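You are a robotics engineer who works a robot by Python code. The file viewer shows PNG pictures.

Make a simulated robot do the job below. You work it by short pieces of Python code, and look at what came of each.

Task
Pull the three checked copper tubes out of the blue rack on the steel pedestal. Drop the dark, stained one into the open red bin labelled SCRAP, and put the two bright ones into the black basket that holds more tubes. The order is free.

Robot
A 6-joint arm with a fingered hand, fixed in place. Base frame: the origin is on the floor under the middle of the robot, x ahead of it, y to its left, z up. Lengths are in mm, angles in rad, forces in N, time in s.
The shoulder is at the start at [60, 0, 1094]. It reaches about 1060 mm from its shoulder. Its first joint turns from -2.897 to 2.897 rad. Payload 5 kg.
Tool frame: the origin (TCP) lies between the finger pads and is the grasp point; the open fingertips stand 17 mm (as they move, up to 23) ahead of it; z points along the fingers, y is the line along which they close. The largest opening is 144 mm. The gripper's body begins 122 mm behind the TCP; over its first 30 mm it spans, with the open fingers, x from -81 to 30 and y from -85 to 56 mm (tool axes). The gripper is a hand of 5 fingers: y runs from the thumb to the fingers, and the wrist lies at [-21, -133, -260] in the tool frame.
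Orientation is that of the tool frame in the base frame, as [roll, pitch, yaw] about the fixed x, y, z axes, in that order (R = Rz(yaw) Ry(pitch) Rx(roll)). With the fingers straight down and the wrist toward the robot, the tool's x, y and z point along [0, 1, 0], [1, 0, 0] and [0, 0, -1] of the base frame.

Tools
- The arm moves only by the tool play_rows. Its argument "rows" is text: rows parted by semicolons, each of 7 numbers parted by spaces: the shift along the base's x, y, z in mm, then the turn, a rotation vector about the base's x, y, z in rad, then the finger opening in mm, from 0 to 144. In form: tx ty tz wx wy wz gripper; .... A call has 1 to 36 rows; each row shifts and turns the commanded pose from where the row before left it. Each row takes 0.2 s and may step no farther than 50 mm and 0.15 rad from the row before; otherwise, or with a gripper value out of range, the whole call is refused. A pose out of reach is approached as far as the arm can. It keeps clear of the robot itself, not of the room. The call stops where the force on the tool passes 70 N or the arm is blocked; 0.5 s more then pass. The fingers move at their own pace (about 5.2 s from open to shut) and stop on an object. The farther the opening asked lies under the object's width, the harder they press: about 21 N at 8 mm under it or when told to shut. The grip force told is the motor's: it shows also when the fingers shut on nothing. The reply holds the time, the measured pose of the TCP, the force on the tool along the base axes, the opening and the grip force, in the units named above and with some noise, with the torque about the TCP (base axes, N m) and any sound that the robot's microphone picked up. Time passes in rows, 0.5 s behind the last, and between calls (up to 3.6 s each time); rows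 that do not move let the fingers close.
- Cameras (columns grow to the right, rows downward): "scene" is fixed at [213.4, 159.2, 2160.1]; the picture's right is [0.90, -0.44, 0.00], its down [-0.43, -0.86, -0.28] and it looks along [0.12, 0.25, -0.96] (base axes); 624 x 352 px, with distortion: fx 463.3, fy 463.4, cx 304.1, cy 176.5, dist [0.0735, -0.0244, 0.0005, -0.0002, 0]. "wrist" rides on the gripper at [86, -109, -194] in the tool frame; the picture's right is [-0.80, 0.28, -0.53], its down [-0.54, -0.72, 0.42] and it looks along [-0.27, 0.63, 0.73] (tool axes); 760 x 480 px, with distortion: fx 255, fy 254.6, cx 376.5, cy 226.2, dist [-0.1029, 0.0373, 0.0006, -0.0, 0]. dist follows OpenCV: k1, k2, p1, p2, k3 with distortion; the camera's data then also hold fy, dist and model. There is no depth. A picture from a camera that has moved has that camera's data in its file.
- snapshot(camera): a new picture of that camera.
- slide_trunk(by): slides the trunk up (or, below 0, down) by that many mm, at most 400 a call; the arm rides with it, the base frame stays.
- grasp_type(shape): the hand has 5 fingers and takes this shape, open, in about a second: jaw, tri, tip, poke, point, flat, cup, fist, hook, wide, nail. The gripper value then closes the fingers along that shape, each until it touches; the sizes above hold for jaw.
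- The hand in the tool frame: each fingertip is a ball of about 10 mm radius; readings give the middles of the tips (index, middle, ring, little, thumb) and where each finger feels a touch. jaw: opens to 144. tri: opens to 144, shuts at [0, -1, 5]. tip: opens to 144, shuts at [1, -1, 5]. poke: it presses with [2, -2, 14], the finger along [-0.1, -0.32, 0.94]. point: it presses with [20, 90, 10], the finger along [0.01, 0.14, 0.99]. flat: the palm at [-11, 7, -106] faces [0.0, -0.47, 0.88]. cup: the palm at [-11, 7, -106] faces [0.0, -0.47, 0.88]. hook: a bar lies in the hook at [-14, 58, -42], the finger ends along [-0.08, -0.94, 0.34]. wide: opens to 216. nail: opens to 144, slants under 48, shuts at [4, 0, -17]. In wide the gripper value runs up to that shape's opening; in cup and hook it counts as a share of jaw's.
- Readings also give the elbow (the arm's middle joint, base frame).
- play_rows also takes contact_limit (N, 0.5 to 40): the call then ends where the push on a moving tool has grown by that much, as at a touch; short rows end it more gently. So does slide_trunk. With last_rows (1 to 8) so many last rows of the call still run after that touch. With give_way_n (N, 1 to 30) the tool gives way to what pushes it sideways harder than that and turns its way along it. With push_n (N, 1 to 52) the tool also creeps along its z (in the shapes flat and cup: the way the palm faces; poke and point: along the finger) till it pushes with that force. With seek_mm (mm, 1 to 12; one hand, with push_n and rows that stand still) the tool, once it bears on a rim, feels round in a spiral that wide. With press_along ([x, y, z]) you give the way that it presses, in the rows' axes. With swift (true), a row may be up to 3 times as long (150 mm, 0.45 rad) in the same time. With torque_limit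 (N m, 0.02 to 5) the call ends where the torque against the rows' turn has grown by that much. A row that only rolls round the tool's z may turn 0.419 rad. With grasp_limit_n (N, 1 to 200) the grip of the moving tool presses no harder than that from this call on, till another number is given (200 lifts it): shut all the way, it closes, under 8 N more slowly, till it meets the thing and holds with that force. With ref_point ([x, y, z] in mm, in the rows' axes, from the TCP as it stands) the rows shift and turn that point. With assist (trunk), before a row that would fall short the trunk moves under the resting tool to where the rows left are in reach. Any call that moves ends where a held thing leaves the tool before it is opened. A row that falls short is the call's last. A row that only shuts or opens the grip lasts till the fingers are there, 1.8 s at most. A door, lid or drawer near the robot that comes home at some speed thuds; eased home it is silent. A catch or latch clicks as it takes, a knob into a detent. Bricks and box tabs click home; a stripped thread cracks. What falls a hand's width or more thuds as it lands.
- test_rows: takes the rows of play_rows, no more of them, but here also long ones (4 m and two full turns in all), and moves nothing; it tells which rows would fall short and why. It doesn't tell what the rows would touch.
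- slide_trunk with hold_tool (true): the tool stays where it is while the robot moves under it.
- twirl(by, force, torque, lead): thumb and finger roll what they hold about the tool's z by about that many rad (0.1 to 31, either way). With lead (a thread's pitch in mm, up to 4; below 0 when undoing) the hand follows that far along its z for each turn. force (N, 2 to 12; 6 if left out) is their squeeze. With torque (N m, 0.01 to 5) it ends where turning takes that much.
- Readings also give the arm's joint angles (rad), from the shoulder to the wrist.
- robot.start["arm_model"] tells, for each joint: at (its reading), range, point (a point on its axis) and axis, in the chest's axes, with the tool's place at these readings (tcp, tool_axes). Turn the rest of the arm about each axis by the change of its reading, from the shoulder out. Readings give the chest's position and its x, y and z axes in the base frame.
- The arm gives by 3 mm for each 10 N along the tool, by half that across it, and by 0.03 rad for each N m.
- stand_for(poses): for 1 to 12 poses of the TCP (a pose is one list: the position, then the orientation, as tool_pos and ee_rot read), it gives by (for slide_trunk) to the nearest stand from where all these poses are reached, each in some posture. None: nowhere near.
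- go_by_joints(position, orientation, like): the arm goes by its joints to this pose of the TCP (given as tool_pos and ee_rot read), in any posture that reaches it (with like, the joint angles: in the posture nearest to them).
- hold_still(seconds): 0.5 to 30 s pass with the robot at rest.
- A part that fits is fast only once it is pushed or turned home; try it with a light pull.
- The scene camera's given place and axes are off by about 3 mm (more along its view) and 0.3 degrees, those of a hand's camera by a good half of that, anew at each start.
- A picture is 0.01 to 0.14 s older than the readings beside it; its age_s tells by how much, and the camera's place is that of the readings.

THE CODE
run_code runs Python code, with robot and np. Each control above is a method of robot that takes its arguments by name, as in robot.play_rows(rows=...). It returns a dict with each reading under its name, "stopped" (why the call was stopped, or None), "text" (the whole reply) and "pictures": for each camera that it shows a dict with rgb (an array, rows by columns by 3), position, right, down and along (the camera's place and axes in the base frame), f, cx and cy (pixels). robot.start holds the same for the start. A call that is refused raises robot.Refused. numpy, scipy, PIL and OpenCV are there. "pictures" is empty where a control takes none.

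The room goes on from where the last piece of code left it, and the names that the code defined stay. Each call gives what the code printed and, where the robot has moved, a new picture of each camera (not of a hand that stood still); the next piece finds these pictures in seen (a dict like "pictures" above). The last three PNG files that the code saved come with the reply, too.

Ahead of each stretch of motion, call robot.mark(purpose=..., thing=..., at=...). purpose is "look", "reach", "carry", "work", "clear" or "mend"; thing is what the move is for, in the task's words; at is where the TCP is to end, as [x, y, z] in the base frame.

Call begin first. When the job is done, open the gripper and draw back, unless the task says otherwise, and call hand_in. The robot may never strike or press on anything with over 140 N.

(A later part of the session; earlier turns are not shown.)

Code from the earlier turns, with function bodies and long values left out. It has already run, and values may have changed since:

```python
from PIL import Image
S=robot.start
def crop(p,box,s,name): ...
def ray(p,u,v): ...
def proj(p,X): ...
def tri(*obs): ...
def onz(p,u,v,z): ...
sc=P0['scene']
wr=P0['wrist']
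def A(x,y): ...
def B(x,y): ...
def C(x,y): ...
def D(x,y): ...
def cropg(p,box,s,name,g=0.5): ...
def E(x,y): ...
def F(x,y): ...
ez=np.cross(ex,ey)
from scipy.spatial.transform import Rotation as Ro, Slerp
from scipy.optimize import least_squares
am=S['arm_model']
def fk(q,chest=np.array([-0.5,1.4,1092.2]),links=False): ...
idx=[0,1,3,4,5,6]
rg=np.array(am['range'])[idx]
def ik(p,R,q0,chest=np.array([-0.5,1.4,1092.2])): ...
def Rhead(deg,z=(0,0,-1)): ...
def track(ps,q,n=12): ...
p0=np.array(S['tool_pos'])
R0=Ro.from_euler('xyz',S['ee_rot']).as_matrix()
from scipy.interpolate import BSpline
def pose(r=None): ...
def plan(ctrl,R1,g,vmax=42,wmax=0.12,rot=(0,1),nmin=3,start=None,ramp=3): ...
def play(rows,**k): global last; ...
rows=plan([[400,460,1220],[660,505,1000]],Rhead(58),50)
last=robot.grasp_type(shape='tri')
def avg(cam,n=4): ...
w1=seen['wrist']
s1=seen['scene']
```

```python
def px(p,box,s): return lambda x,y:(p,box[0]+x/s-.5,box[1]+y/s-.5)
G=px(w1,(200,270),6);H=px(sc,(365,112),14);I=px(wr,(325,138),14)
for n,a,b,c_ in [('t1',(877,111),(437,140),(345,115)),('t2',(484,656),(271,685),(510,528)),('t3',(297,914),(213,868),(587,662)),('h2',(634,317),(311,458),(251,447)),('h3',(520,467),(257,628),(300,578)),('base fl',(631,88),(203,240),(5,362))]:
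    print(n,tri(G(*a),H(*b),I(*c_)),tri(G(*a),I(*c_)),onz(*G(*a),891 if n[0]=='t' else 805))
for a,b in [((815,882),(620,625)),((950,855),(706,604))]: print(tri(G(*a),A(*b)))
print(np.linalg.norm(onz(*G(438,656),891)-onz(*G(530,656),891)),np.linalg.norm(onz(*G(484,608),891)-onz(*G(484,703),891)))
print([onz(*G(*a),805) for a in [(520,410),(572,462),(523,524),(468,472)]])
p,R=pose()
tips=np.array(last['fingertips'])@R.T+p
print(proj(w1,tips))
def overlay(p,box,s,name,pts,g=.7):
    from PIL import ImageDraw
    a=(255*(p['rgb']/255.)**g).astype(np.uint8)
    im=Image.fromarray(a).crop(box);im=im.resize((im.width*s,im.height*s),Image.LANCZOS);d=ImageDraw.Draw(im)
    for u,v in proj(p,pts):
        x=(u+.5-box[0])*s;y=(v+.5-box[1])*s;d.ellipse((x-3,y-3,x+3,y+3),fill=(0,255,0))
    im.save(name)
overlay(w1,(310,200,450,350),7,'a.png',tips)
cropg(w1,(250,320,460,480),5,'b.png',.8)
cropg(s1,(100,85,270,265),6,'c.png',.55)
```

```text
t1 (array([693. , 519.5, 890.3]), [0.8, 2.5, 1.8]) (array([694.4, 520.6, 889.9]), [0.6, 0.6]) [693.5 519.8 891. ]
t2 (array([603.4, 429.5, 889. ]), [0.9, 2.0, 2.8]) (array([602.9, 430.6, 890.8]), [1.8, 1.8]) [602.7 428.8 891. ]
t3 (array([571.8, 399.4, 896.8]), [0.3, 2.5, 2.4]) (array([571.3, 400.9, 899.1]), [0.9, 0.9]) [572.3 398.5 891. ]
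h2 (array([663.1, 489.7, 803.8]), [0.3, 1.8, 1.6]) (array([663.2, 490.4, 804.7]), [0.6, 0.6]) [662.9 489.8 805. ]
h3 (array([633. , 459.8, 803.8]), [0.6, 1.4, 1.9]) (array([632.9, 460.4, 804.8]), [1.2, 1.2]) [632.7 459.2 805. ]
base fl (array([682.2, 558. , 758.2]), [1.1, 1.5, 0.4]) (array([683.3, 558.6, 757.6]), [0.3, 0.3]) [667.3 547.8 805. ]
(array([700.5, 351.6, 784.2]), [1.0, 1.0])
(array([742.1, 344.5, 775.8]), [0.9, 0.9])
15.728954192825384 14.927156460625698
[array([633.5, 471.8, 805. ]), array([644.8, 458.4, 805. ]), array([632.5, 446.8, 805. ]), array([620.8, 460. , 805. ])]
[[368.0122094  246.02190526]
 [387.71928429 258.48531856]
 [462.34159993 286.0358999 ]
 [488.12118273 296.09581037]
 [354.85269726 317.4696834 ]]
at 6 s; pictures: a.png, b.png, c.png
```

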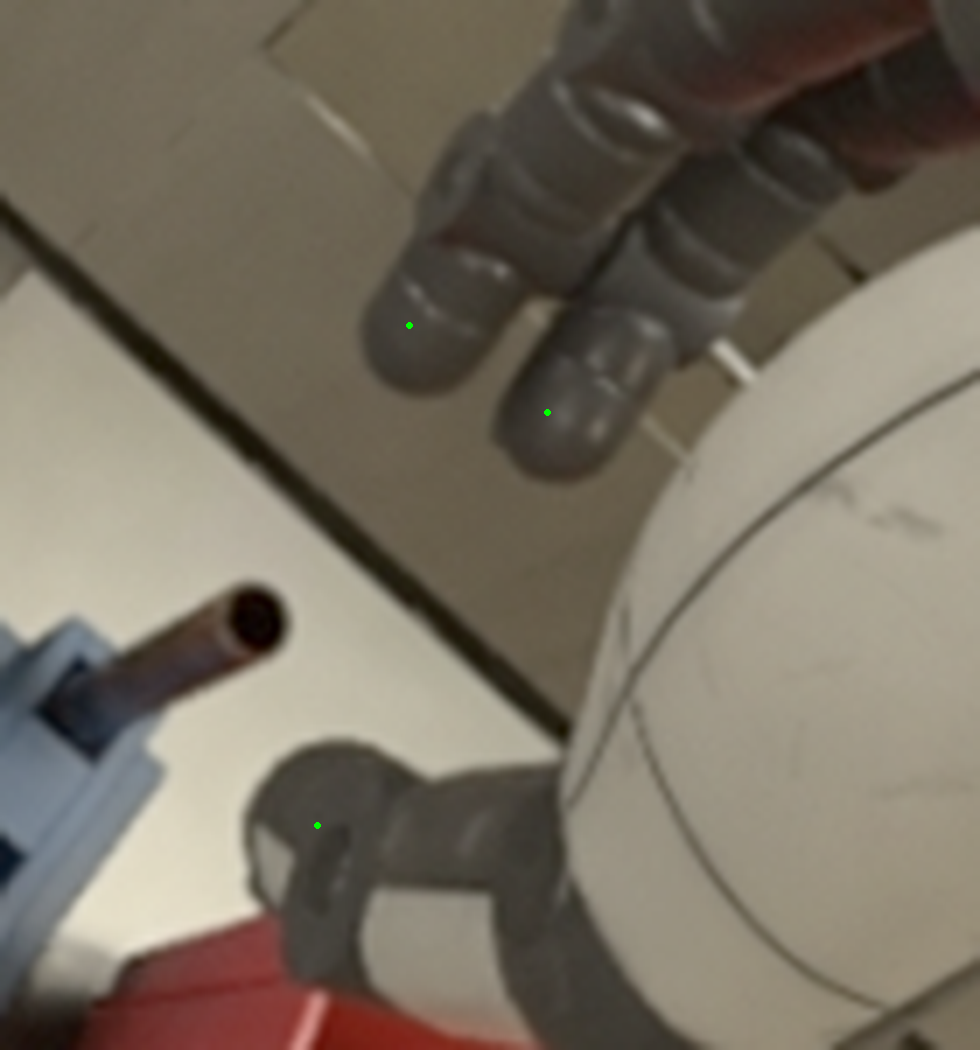

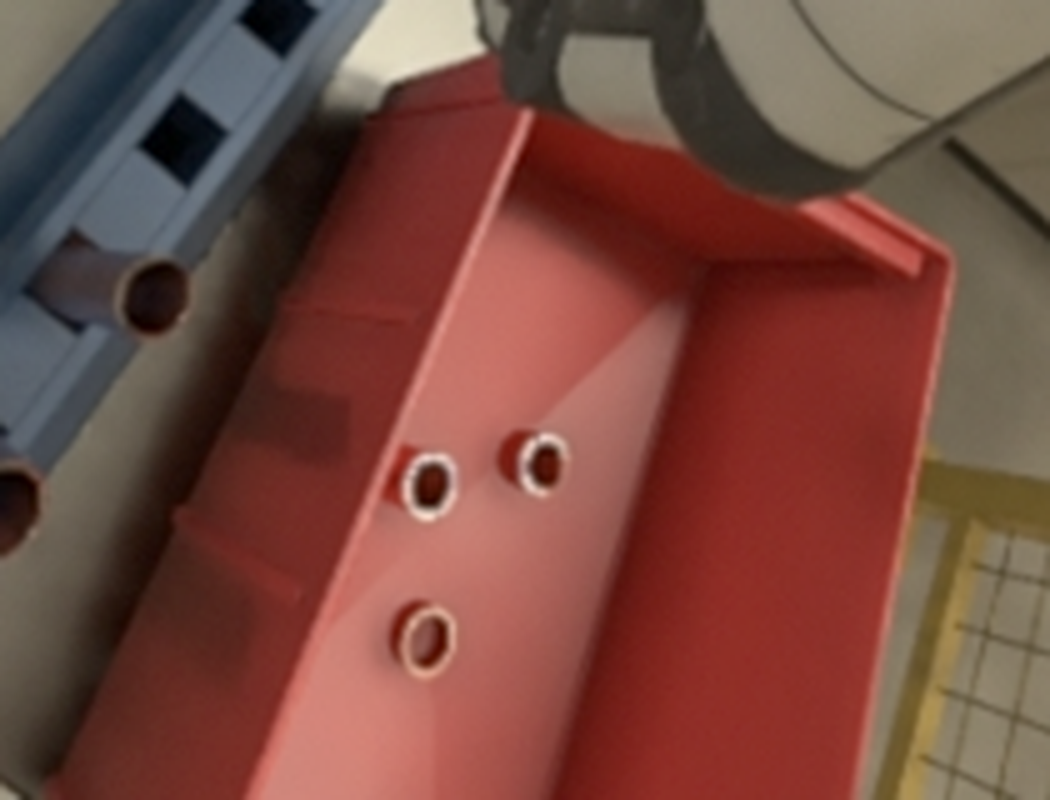

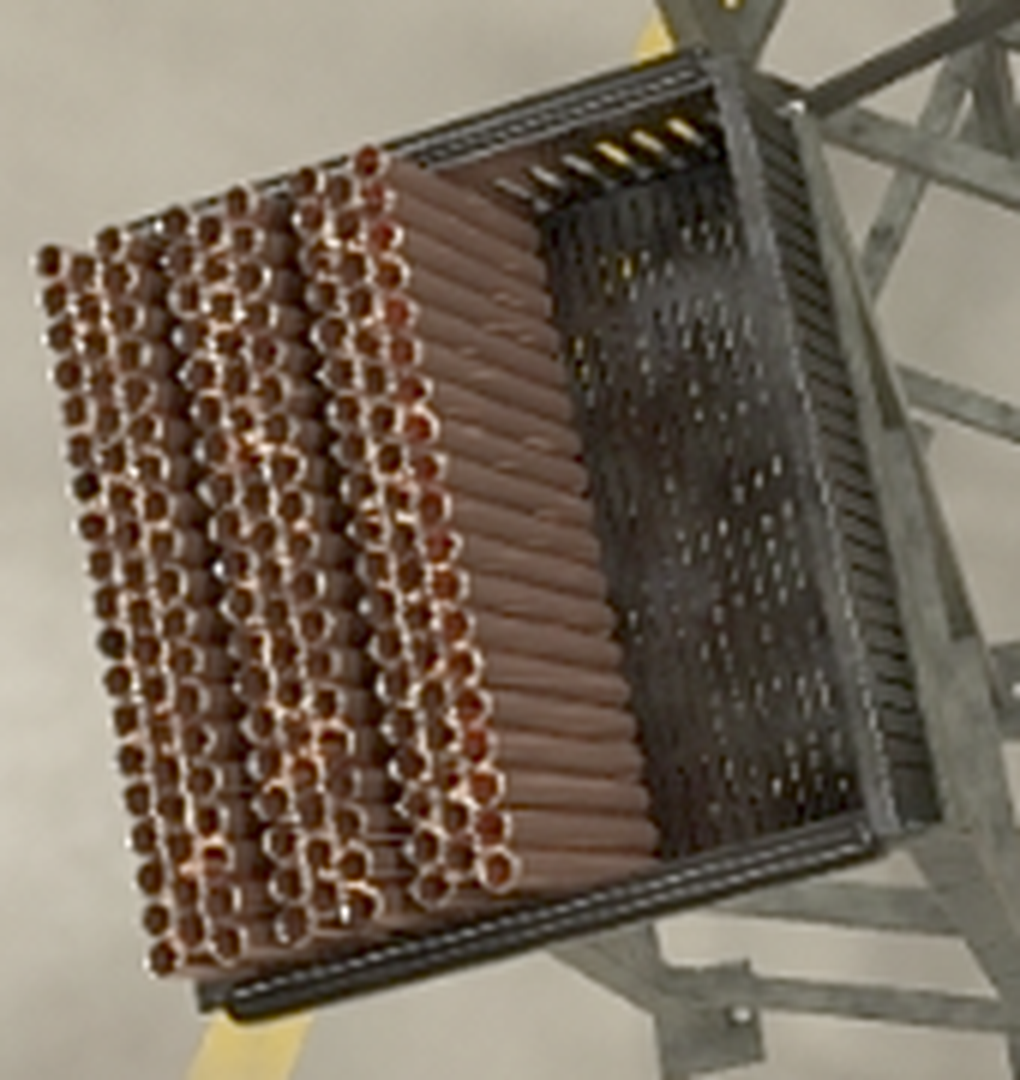

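```python
R1=Rhead(58);T1=np.array([693.3,519.8,872.]);g1=T1-R1@np.array([-.5,2.2,0])
r=play(plan([[g1[0],g1[1],965],[g1[0],g1[1],920],g1],R1,40,vmax=26))
```

```text
t: 8.1
tool_pos: [691.2, 520.2, 872.9]
ee_rot: [-3.141, 0.0, 2.583]
force: [0.5, -0.4, 0.5]
moment: [0.0, 0.03, -0.03]
finger_gap: 41.6
finger_force: 0.1
shape: tri
fingertips: [[12.0, 30.1, 4.3], [-11.6, 29.7, 5.8], [-35.0, -10.3, -78.3], [-51.1, -12.1, -87.8], [-0.2, -31.7, 5.0]]
joint angles: [-0.6, 0.944, 0.0, 1.056, 0.274, 0.679, -0.894]
elbow: [317.6, 173.5, 1268.3]
joints allow a turn about the tool's z of: [0.175, -0.524]
trunk travel left (down, up): [-503.0, 87.0]
chest position: [1.3, 2.2, 1093.1]
chest axes: [[1.0, 0.0, -0.0015], [0.0, 1.0, -0.0018], [0.0015, 0.0018, 1.0]]
at 8 s; pictures: scene, wrist
```

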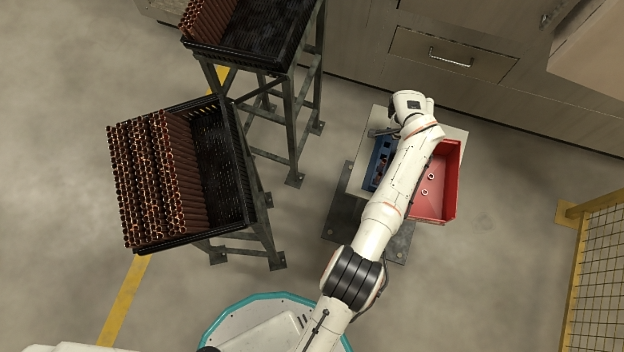

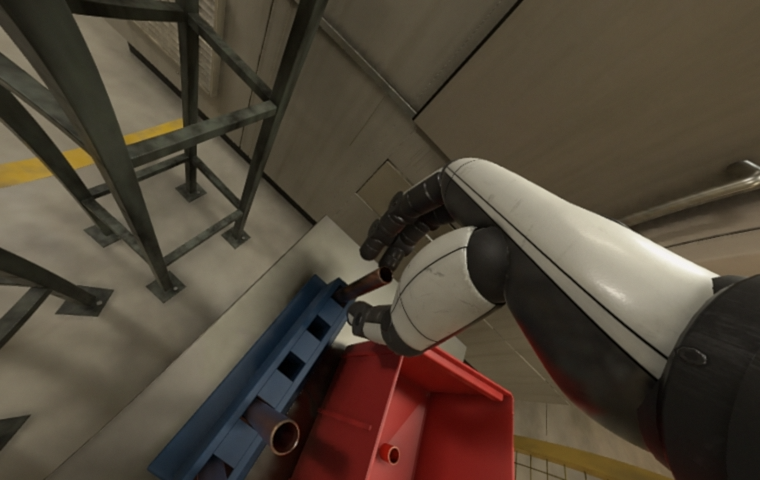

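```python
w2=seen['wrist'];p,R=pose()
overlay(w2,(315,235,415,335),10,'a.png',[[693.3,519.8,891],[693.3,519.8,804],p],.6)
cropg(w2,(190,250,420,480),5,'b.png',.6)
```

```text
at 8 s; pictures: a.png, b.png
```

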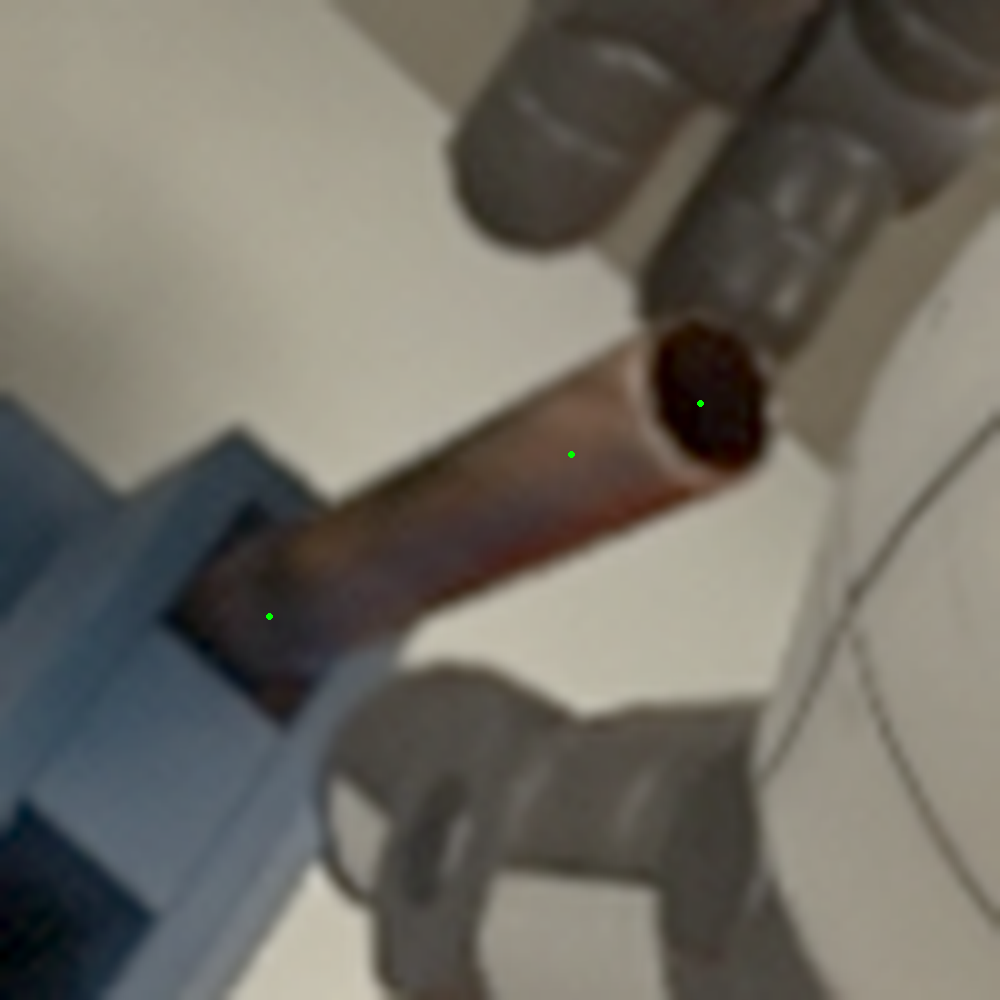

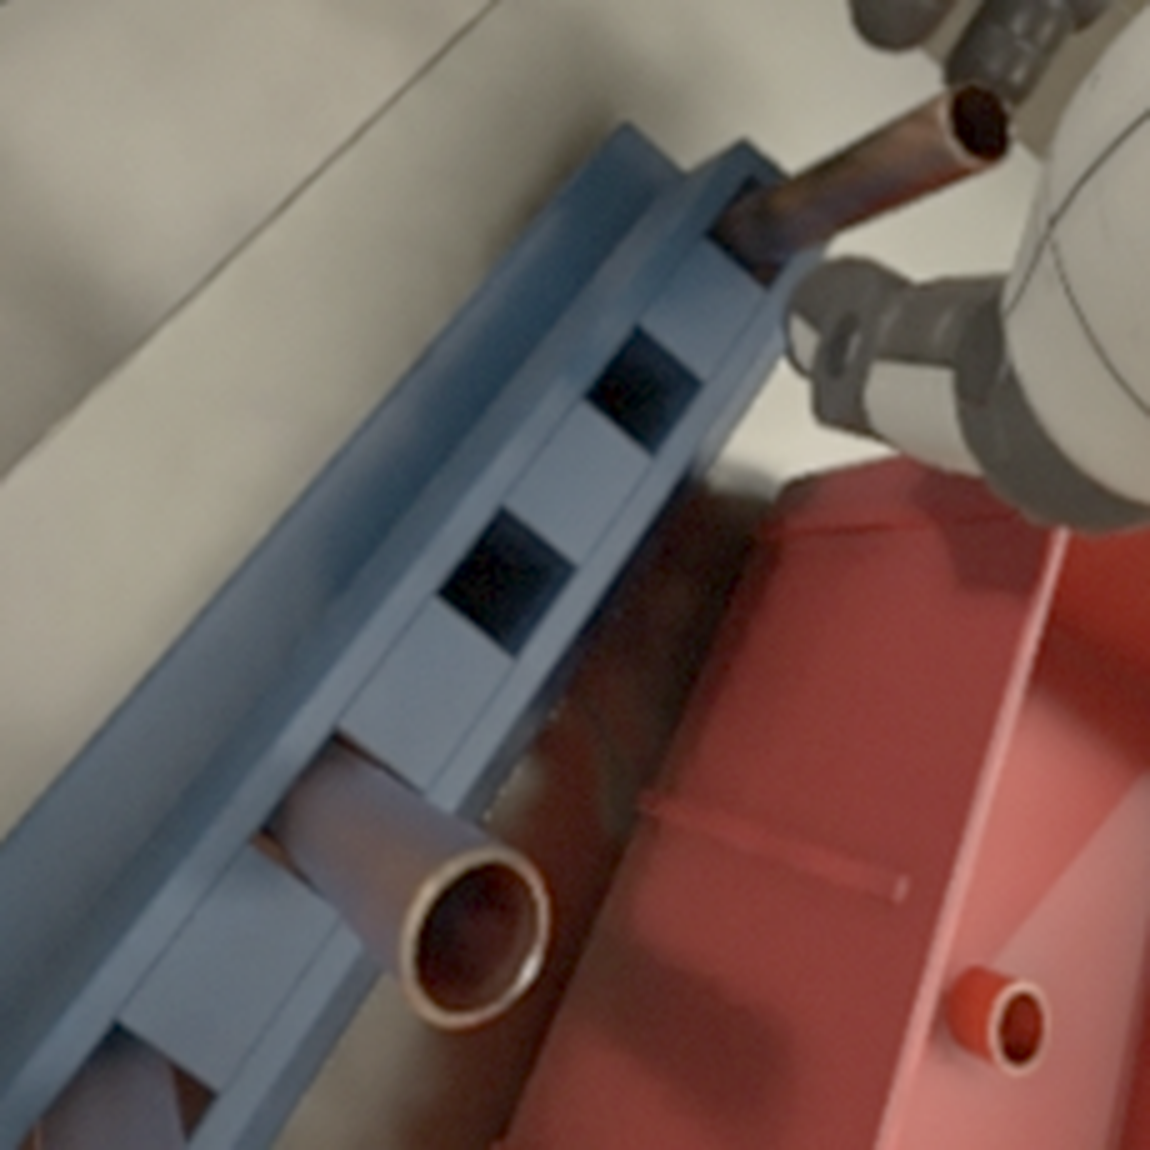

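```python
r=play('1.3 -1.5 0 0 0 0 0; 0 0 0 0 0 0 0; 0 0 0 0 0 0 0; 0 0 0 0 0 0 0; 0 0 0 0 0 0 0',grasp_limit_n=14)
```

```text
t: 9.6
tool_pos: [690.8, 519.3, 873.4]
ee_rot: [-3.141, 0.0, 2.583]
force: [-0.1, -0.7, 0.7]
mean force: [-0.33, 0.1, -0.03]
moment: [-0.01, 0.03, -0.01]
finger_gap: 5.1
finger_force: 13.8
shape: tri
fingertips: [[13.2, 11.7, 6.4], [-11.9, 7.9, 5.3], [-35.2, -10.4, -79.1], [-51.1, -12.1, -87.8], [-0.1, -18.5, 4.3]]
touch: [[8.1, 6.3, 6.1], [-3.9, 3.9, 4.9], -, -, [0.9, -8.9, 4.4]]
joint angles: [-0.597, 0.942, 0.0, 1.058, 0.276, 0.679, -0.897]
elbow: [313.6, 174.2, 1269.8]
joints allow a turn about the tool's z of: [0.175, -0.524]
trunk travel left (down, up): [-503.0, 87.0]
chest position: [1.2, 2.2, 1093.1]
chest axes: [[1.0, 0.0, -0.0015], [0.0, 1.0, -0.0018], [0.0015, 0.0018, 1.0]]
at 10 s; pictures: scene, wrist
```

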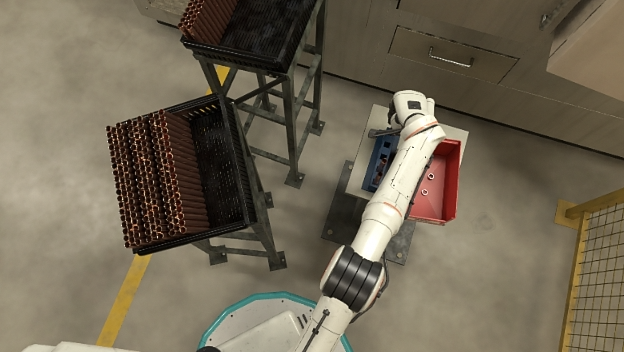

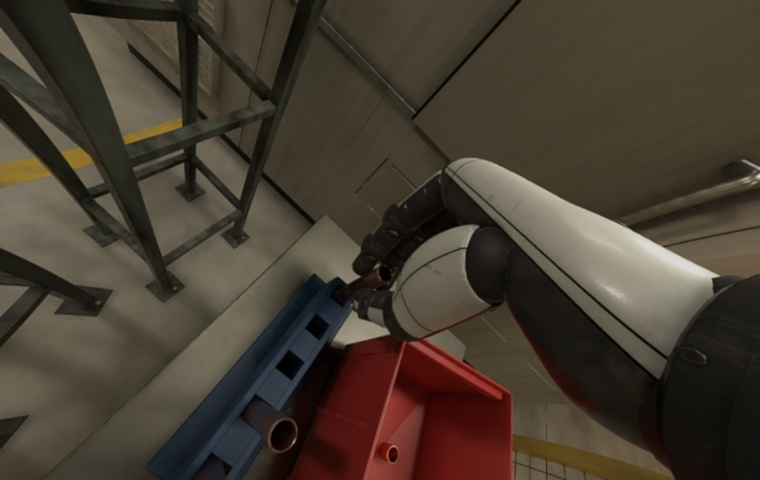

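```python
p,R=pose()
robot.mark(purpose='work',thing='pull the dark, stained tube out of the blue rack',at=[p[0],p[1],p[2]+145])
r=play('; '.join('0 0 %g 0 0 0 0'%d for d in [4,9,13,16,19,24,26,22,12]))
```

```text
t: 11.9
tool_pos: [692.6, 516.7, 1018.6]
ee_rot: [-3.141, 0.003, 2.581]
force: [0.5, 0.5, -0.4]
moment: [0.02, -0.01, 0.03]
finger_gap: 2.0
finger_force: 10.0
shape: tri
fingertips: [[14.1, 12.7, 7.7], [-11.5, 4.5, 4.3], [-34.8, -5.4, -93.4], [-52.9, -7.8, -99.3], [0.2, -14.8, 4.5]]
touch: [[9.5, 6.9, 6.1], [-4.5, 4.1, 4.0], -, -, [2.3, -5.9, 5.0]]
joint angles: [-0.595, 0.827, 0.0, 0.899, 0.07, 0.981, -0.827]
elbow: [295.0, 159.7, 1301.7]
joints allow a turn about the tool's z of: [1.396, -0.349]
trunk travel left (down, up): [-503.0, 87.0]
chest position: [1.2, 2.1, 1093.1]
chest axes: [[1.0, 0.0, -0.0014], [0.0, 1.0, -0.0018], [0.0014, 0.0018, 1.0]]
at 12 s; pictures: scene, wrist
```

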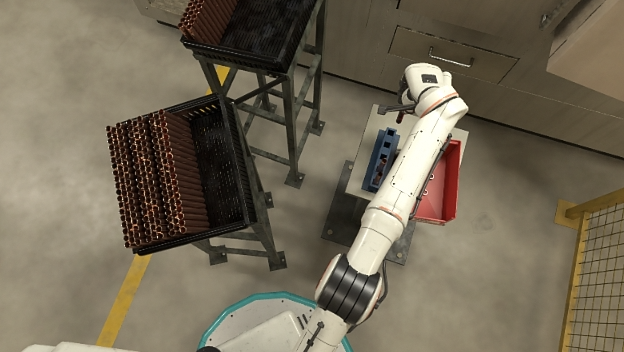

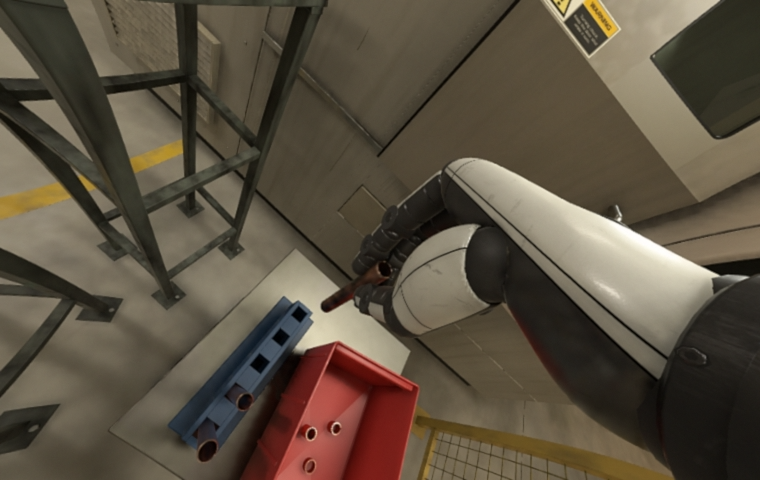

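```python
w3=seen['wrist'];s3=seen['scene'];p,R=pose()
overlay(w3,(305,235,415,335),10,'a.png',[p+R@np.array([4,1,z]) for z in (-18,5,60,117)],.6)
cropg(w3,(240,330,430,480),6,'b.png',.8)
overlay(s3,(370,85,430,145),12,'c.png',[p+R@np.array([4,1,z]) for z in (-18,5,60,117)],.6)
```

```text
at 12 s; pictures: a.png, b.png, c.png
```

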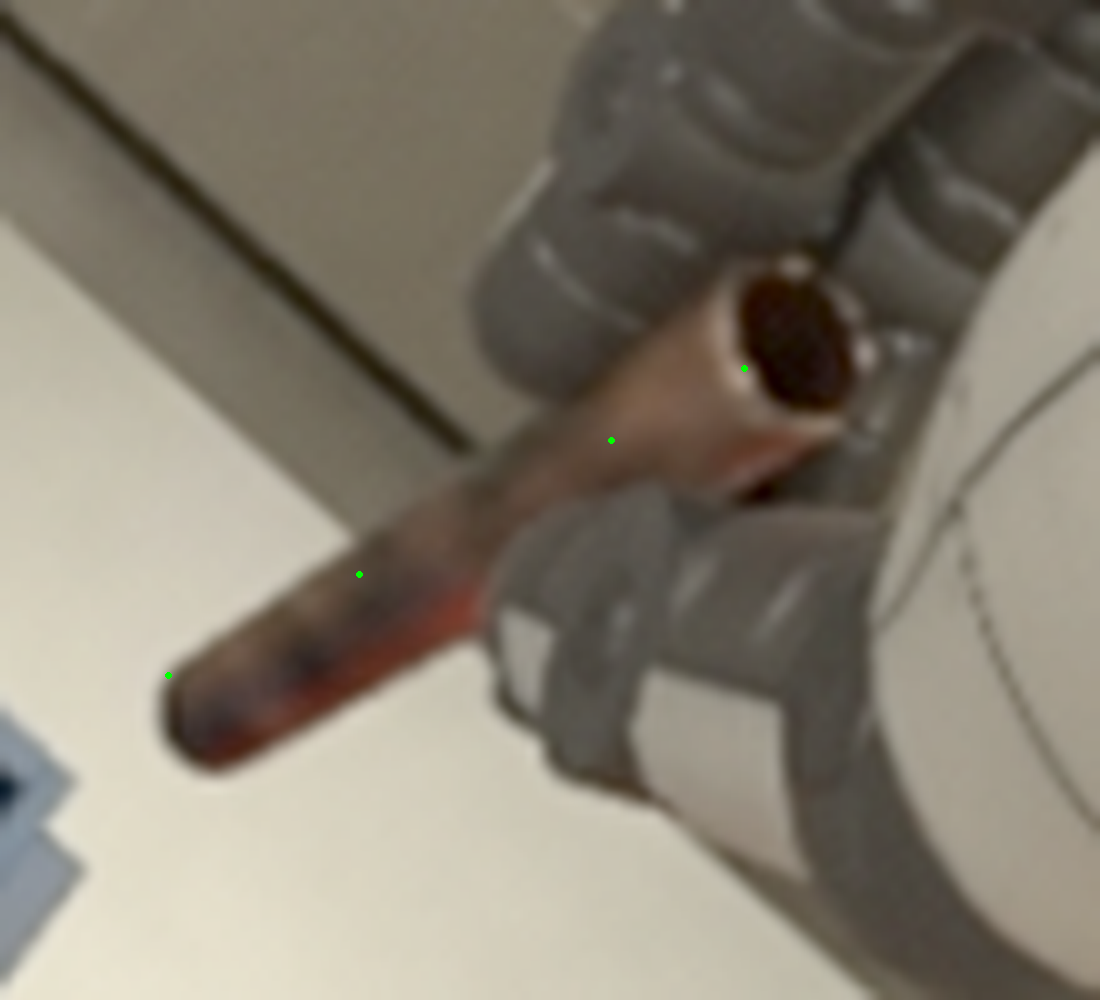

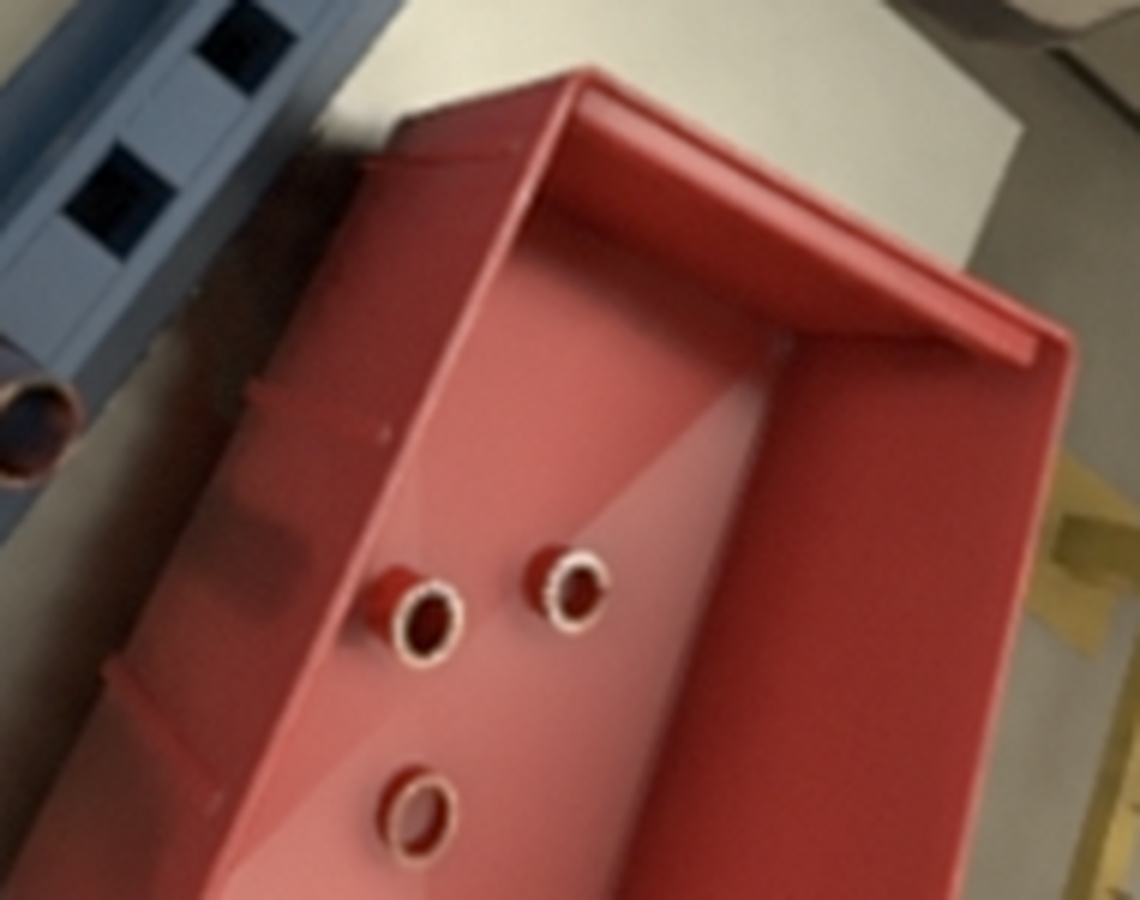

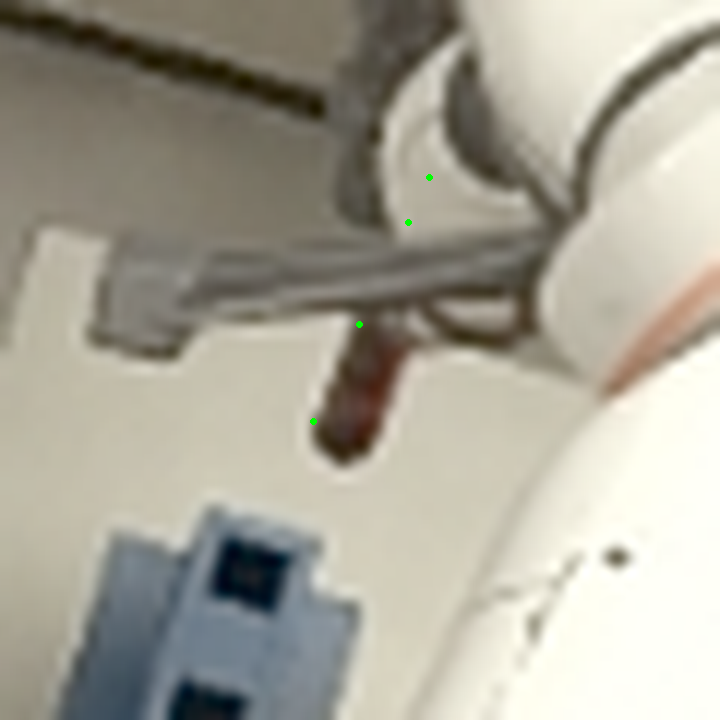

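```python
J=px(w3,(240,330),6)
cs={}
for n,a,b in [('rim fl',(585,70),(563,310)),('rim fr',(1072,335),(915,360)),('floor fr',(790,335),(815,465)),('n1',(427,622),(620,625)),('n2',(575,592),(706,604)),('n3',(421,821),(662,715))]:
    cs[n]=tri(J(*a),A(*b));print(n,cs[n])
v=cs['rim fr'][0]-cs['rim fl'][0];v[2]=0;v/=np.linalg.norm(v);u=np.array([-v[1],v[0],0]);o_=cs['rim fl'][0]
for n in cs: print(n,((cs[n][0]-o_)@u).round(),((cs[n][0]-o_)@v).round())
foot=tri(px(w3,(305,235),10)(205,720),px(s3,(370,85),12)(343,435));print(foot,(foot[0]-p)@R)
print(u,v)
```

```text
rim fl (array([717.3, 469.7, 872.5]), [0.8, 0.8])
rim fr (array([835.6, 385. , 876.6]), [1.6, 1.6])
floor fr (array([827.6, 382.4, 754.2]), [0.8, 0.8])
n1 (array([700. , 351.6, 782.8]), [0.0, 0.0])
n2 (array([741.1, 344.2, 775.9]), [0.0, 0.0])
n3 (array([699.3, 309.6, 770.7]), [0.6, 0.6])
rim fl 0.0 0.0
rim fr 0.0 145.0
floor fr -7.0 141.0
n1 -106.0 55.0
n2 -88.0 92.0
n3 -141.0 79.0
(array([695.8, 514. , 898.2]), [0.1, 0.1]) [ -3.78454861  -0.51397343 120.41222124]
[0.58214805 0.81308281 0.        ] [ 0.81308281 -0.58214805  0.        ]
at 12 s; pictures: none, as the robot has not moved
```

```python
def bn(a,b,z): 
    X=o_+a*u+b*v;X[2]=z;return X
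dz=np.sin(np.radians(20))*(0.99*v-0.12*u)+np.array([0,0,-np.cos(np.radians(20))])
Rd=Rhead(60,dz);gd=bn(-50,65,892)
rows=plan([bn(-50,45,1030),bn(-50,55,960),gd],Rd,0,vmax=28)
p,R=pose();sl=Slerp([0,1],Ro.from_matrix([R,Rd]))
ok=True
for Q,a in zip(plan.Q,plan.a):
    f=Q+sl(min(a,1)).as_matrix()@np.array([-4,-1,120]);fu,fv=(f-o_)@u,(f-o_)@v;print(round(fu),round(fv),round(f[2]))
    if f[2]<890 and not(fu<-28 and 20<fv<125): ok=False
t=robot.test_rows(rows=rows)['text'];print(t,ok)
if ok and t.startswith('every'):
    robot.mark(purpose='carry',thing='dark, stained tube to the red SCRAP bin',at=gd.tolist())
    r=play(rows)
    p,R=pose();cropg(r['pictures'].get('wrist') or robot.snapshot(camera='wrist')['pictures']['wrist'],(200,200,460,440),4,'a.png',.7)
```

```text
23 -43 899
20 -39 899
12 -26 900
-2 -5 902
-19 20 902
-36 45 900
-50 69 890
-54 81 867
-54 89 842
-55 97 817
-55 104 797
-55 108 785
-56 109 781
every row is in reach
fingertips at the last pose, as now bent (base frame): [[738.0, 407.0, 879.0], [755.0, 390.0, 891.0], [744.0, 392.0, 990.0], [755.0, 384.0, 1003.0], [735.0, 378.0, 888.0]] True
t: 13.8
tool_pos: [730.9, 401.3, 986.2]
ee_rot: [-3.106, 0.2, 2.601]
force: [-0.5, -0.1, 0.6]
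moment: [0.03, -0.03, 0.01]
finger_gap: 0.2
finger_force: 12.3
shape: tri
fingertips: [[11.7, 7.0, 5.5], [-13.0, 5.8, 4.0], [-35.5, -10.3, -79.3], [-52.1, -12.2, -88.7], [-0.4, -9.1, 4.8]]
joint angles: [-0.49, 0.686, 0.0, 1.201, 0.066, 0.754, -0.958]
elbow: [283.3, 120.5, 1341.5]
joints allow a turn about the tool's z of: [0.349, -0.698]
trunk travel left (down, up): [-503.0, 87.0]
chest position: [1.1, 1.8, 1093.1]
chest axes: [[1.0, 0.0, -0.0014], [0.0, 1.0, -0.0014], [0.0014, 0.0014, 1.0]]
heard: thud
stopped in row 7: the held thing left the tool; the commanded pose is now the measured one
at 14 s; pictures: scene, wrist, a.png
```

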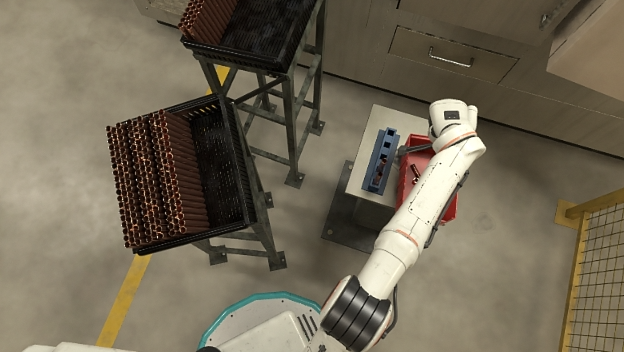

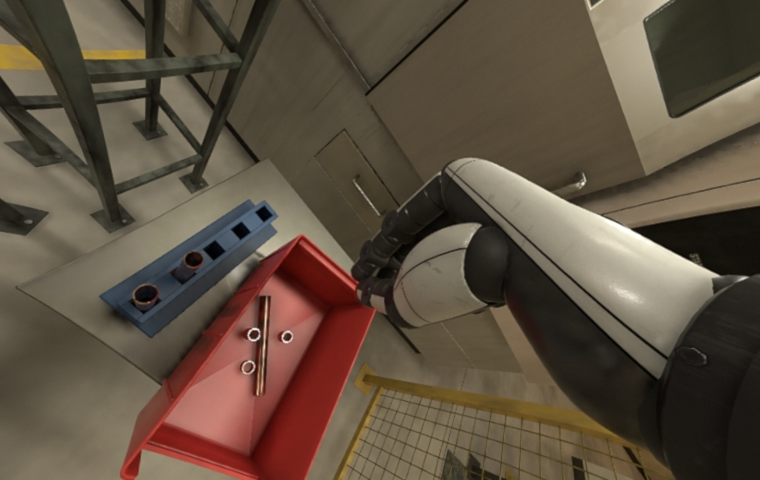

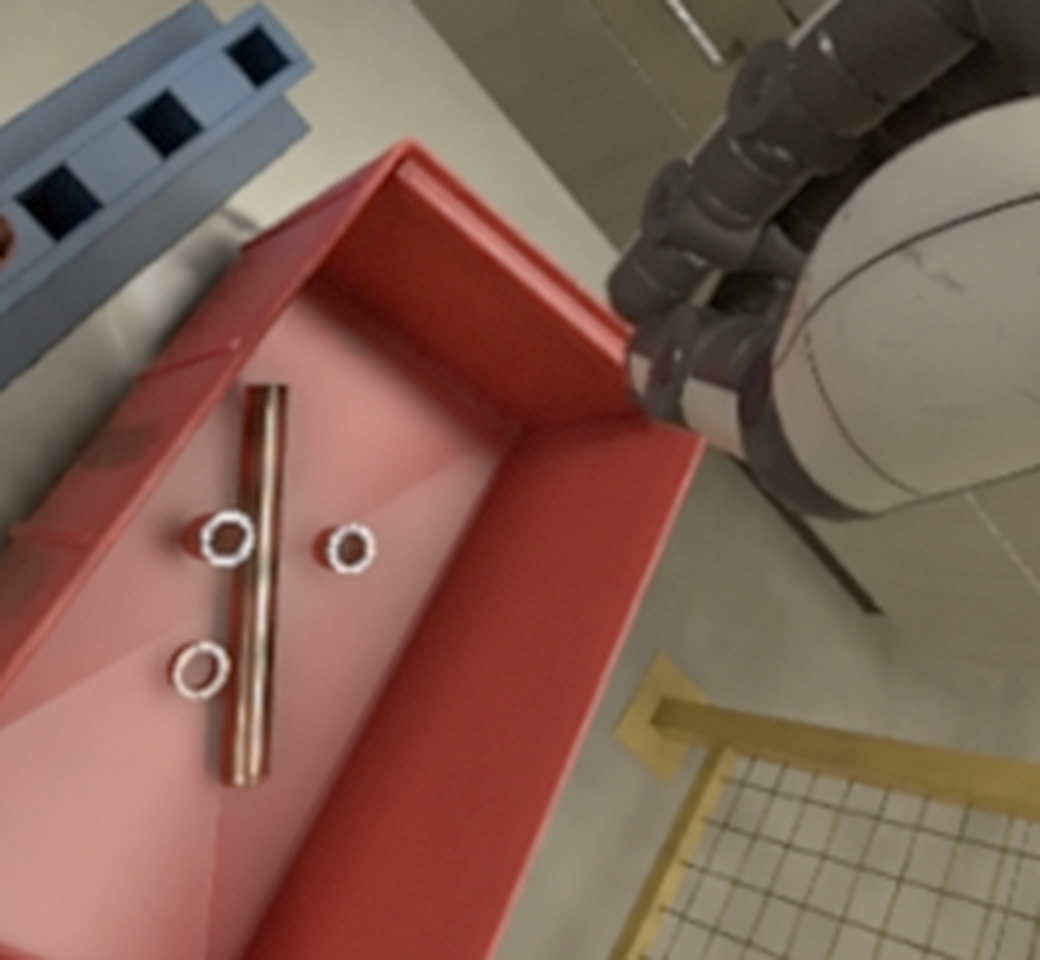

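```python
w4=seen['wrist']
R3=Rhead(92);T3=np.array([572.8,399.3,870.]);g3=T3-R3@np.array([1,-1,0])
rows=plan([[620,400,985],[g3[0],g3[1],960],[g3[0],g3[1],922]],R3,40,nmin=16)
t=robot.test_rows(rows=rows+'; 0 0 -52 0 0 0 40; 0 0 150 0 0 0 40')['text'];print(t)
if t.startswith('every'):
    robot.mark(purpose='reach',thing='first bright copper tube',at=g3.tolist())
    last=robot.grasp_type(shape='tip');print(last['text'])
    r=play(rows)
```

```text
every row is in reach
fingertips at the last pose, as now bent (base frame): [[562.0, 406.0, 1015.0], [587.0, 406.0, 1016.0], [609.0, 392.0, 1107.0], [625.0, 392.0, 1115.0], [574.0, 391.0, 1017.0]]
t: 15.3
tool_pos: [731.4, 401.4, 985.9]
ee_rot: [-3.104, 0.199, 2.603]
force: [-1.1, -0.5, -0.1]
moment: [0.03, 0.02, -0.01]
finger_gap: 130.0
finger_force: 0.0
shape: tip
fingertips: [[2.5, 78.2, 5.6], [-11.8, -6.7, -62.3], [-35.4, -11.1, -81.2], [-52.6, -12.7, -90.3], [0.4, -80.6, 4.0]]
joint angles: [-0.49, 0.688, 0.0, 1.199, 0.065, 0.756, -0.958]
elbow: [283.3, 118.8, 1341.0]
trunk travel left (down, up): [-503.0, 87.0]
chest position: [1.2, 1.8, 1093.1]
chest axes: [[1.0, 0.0, -0.0014], [0.0, 1.0, -0.0015], [0.0014, 0.0015, 1.0]]
t: 19.0
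tool_pos: [574.3, 401.4, 921.9]
ee_rot: [3.139, -0.004, -3.109]
force: [0.3, 0.7, -0.2]
moment: [-0.02, 0.05, 0.01]
finger_gap: 41.7
finger_force: 0.0
shape: tip
fingertips: [[-0.9, 30.2, 4.9], [-12.0, -4.1, -66.3], [-35.3, -10.4, -79.2], [-52.0, -11.0, -88.2], [0.2, -30.2, 3.9]]
joint angles: [-0.459, 0.595, 0.0, 1.522, 0.504, 1.044, -1.892]
elbow: [266.2, 104.5, 1363.1]
joints allow a turn about the tool's z of: [0.698, -1.047]
trunk travel left (down, up): [-503.0, 87.0]
chest position: [1.0, 1.7, 1093.1]
chest axes: [[1.0, 0.0, -0.0013], [0.0, 1.0, -0.0014], [0.0013, 0.0014, 1.0]]
at 19 s; pictures: scene, wrist
```

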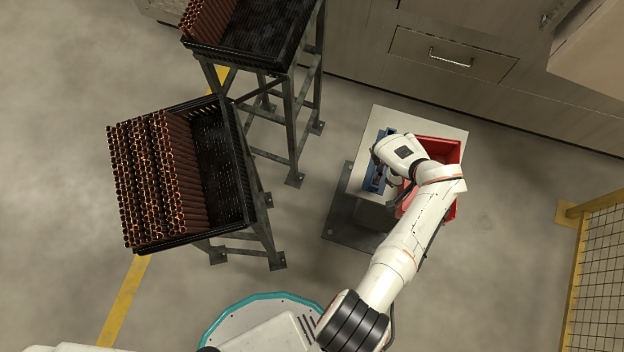

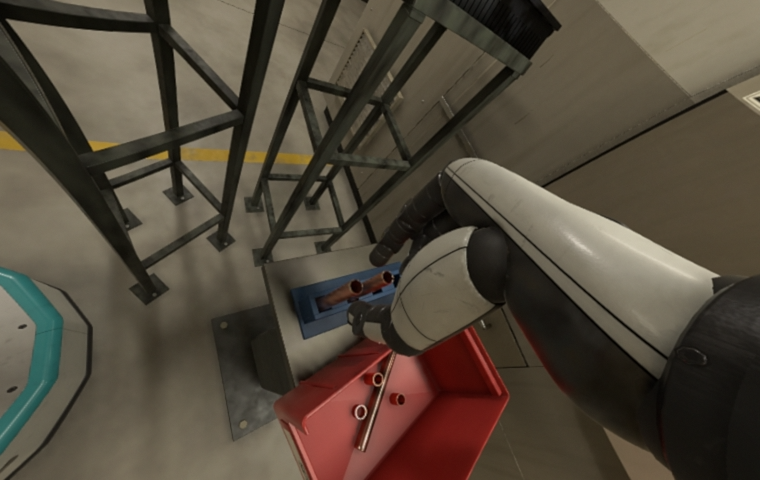

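```python
w5=seen['wrist'];p,R=pose()
tips=np.array(last['fingertips'])@R.T+p
overlay(w5,(305,235,415,335),10,'a.png',[[572.8,399.3,891],[572.8,399.3,804],[603,429.5,891],tips[0],tips[4]],.6)
overlay(w4,(115,235,225,325),10,'b.png',[[572.8,399.3,891],[572.8,399.3,804],[603,429.5,891]],.6)
rs=[robot.snapshot(camera='wrist') for i in range(5)]
for x in rs: print(x.get('t'),x.get('tool_pos'),x['pictures']['wrist']['position'])
print(rs[0]['text'])
```

```text
None None [ 492.3  289.4 1118.2]
None None [ 492.3  289.4 1118.2]
None None [ 492.3  289.4 1118.2]
None None [ 492.3  289.4 1118.2]
None None [ 492.3  289.4 1118.2]
taken
at 19 s; pictures: a.png, b.png
```

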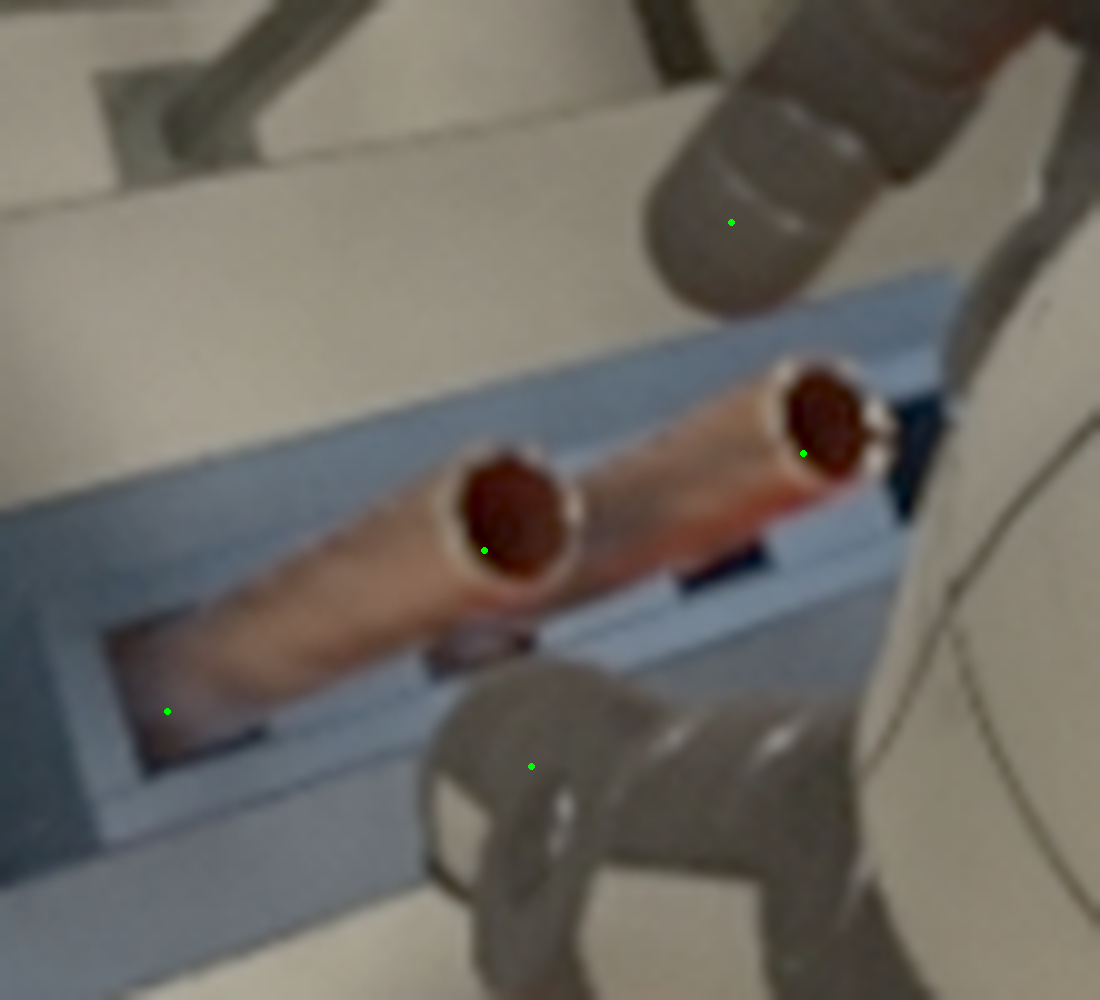

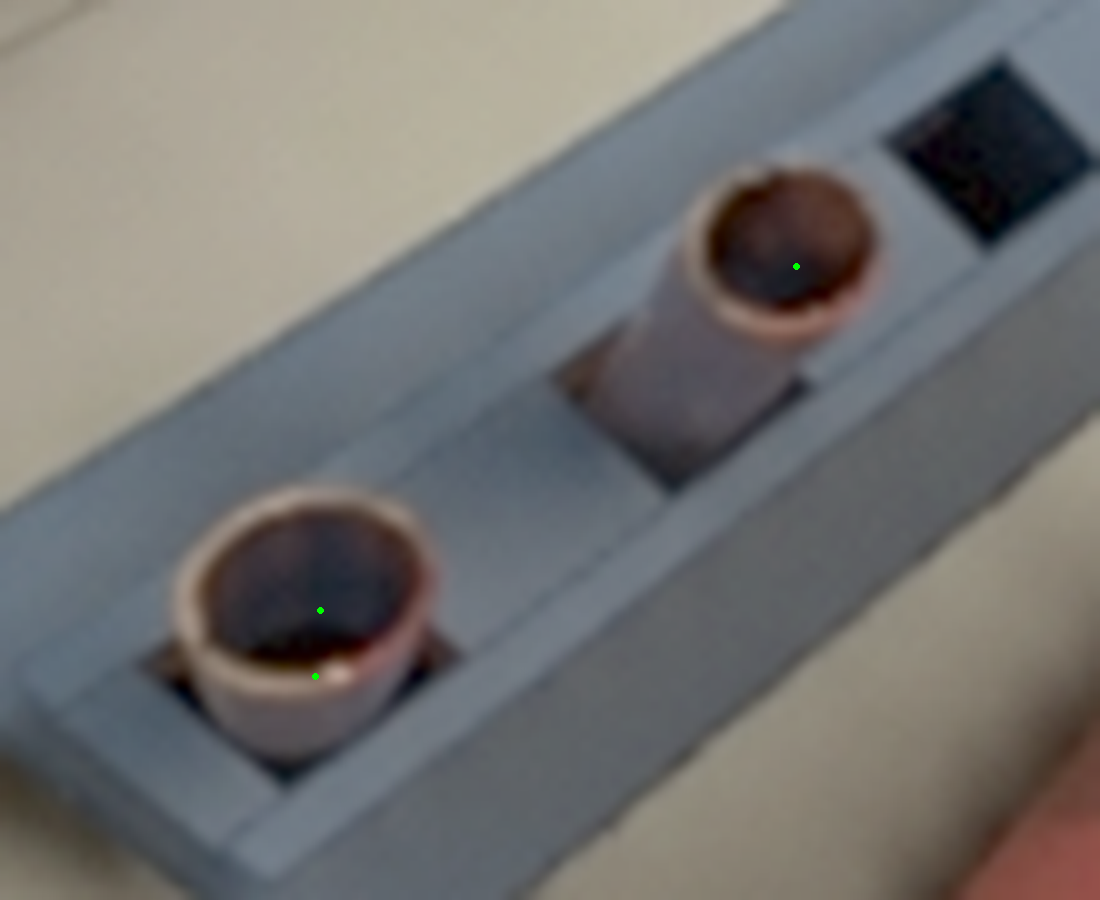

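```python
views={'w0':wr,'w1':w1,'w2':w2,'w3':w3,'w4':w4,'w5':w5,'s':sc}
obs=[]
def ob(vn,box,s,d):
    for n,(x,y) in d.items(): obs.append((vn,n,box[0]+x/s-.5,box[1]+y/s-.5))
ob('s',(365,112),14,{'t1':(437,140),'t2':(271,685),'t3':(213,868),'h2':(311,458),'h3':(257,628),'bfl':(203,240)})
ob('s',(330,90),7,{'n1':(620,625),'n2':(706,604),'n3':(662,715),'rfl':(563,310),'rfr':(915,360)})
ob('w0',(325,138),14,{'t1':(345,115),'t2':(510,528),'h2':(251,447),'h3':(300,578)})
ob('w1',(200,270),6,{'t1':(877,111),'t2':(484,656),'t3':(297,914),'h2':(634,317),'h3':(520,467),'bfl':(631,88),'n1':(815,882),'n2':(950,855)})
ob('w2',(190,250),5,{'t1':(977,123),'t2':(475,936),'h2':(644,389),'h3':(508,581),'bfl':(626,120),'n2':(1017,1026)})
ob('w3',(240,330),6,{'h3':(121,199),'h2':(246,44),'n1':(427,622),'n2':(575,592),'n3':(421,821),'rfl':(585,70),'rfr':(1072,335)})
ob('w4',(115,235),10,{'t3':(309,586),'t2':(788,246),'h3':(994,151),'h5':(301,662)})
ob('w4',(200,200),4,{'h2':(166,124),'n1':(227,539),'n2':(351,548),'n3':(201,671),'rfl':(409,144),'rfr':(703,440)})
ob('w5',(305,235),10,{'t3':(511,518),'t2':(826,421),'h5':(186,680)})
Rc=lambda p:np.array([p['right'],p['down'],p['along']]).T
p,R=pose()
Rct=R.T@Rc(w5);pct=R.T@(w5['position']-p);print(pct,Rct.T)
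cropg(w5,(260,310,520,480),4,'a.png',.8)
print([ (np.array(x['position'])) for x in (wr,)], R0.T@(wr['position']-p0),(R0.T@Rc(wr)).T)
```

```text
[  86.39069434 -108.75998037 -196.23864197] [[-0.79529223  0.28395397 -0.53565106]
 [-0.54283293 -0.72681248  0.4206491 ]
 [-0.26990602  0.62533666  0.73224996]]
[array([ -55.4,  528.7, 1485.6])] [  86.5333073  -107.11158066 -195.52318536] [[-0.79667647  0.28372562 -0.53377184]
 [-0.54170373 -0.72710317  0.42187291]
 [-0.26841897  0.62511095  0.73289844]]
at 19 s; pictures: a.png
```

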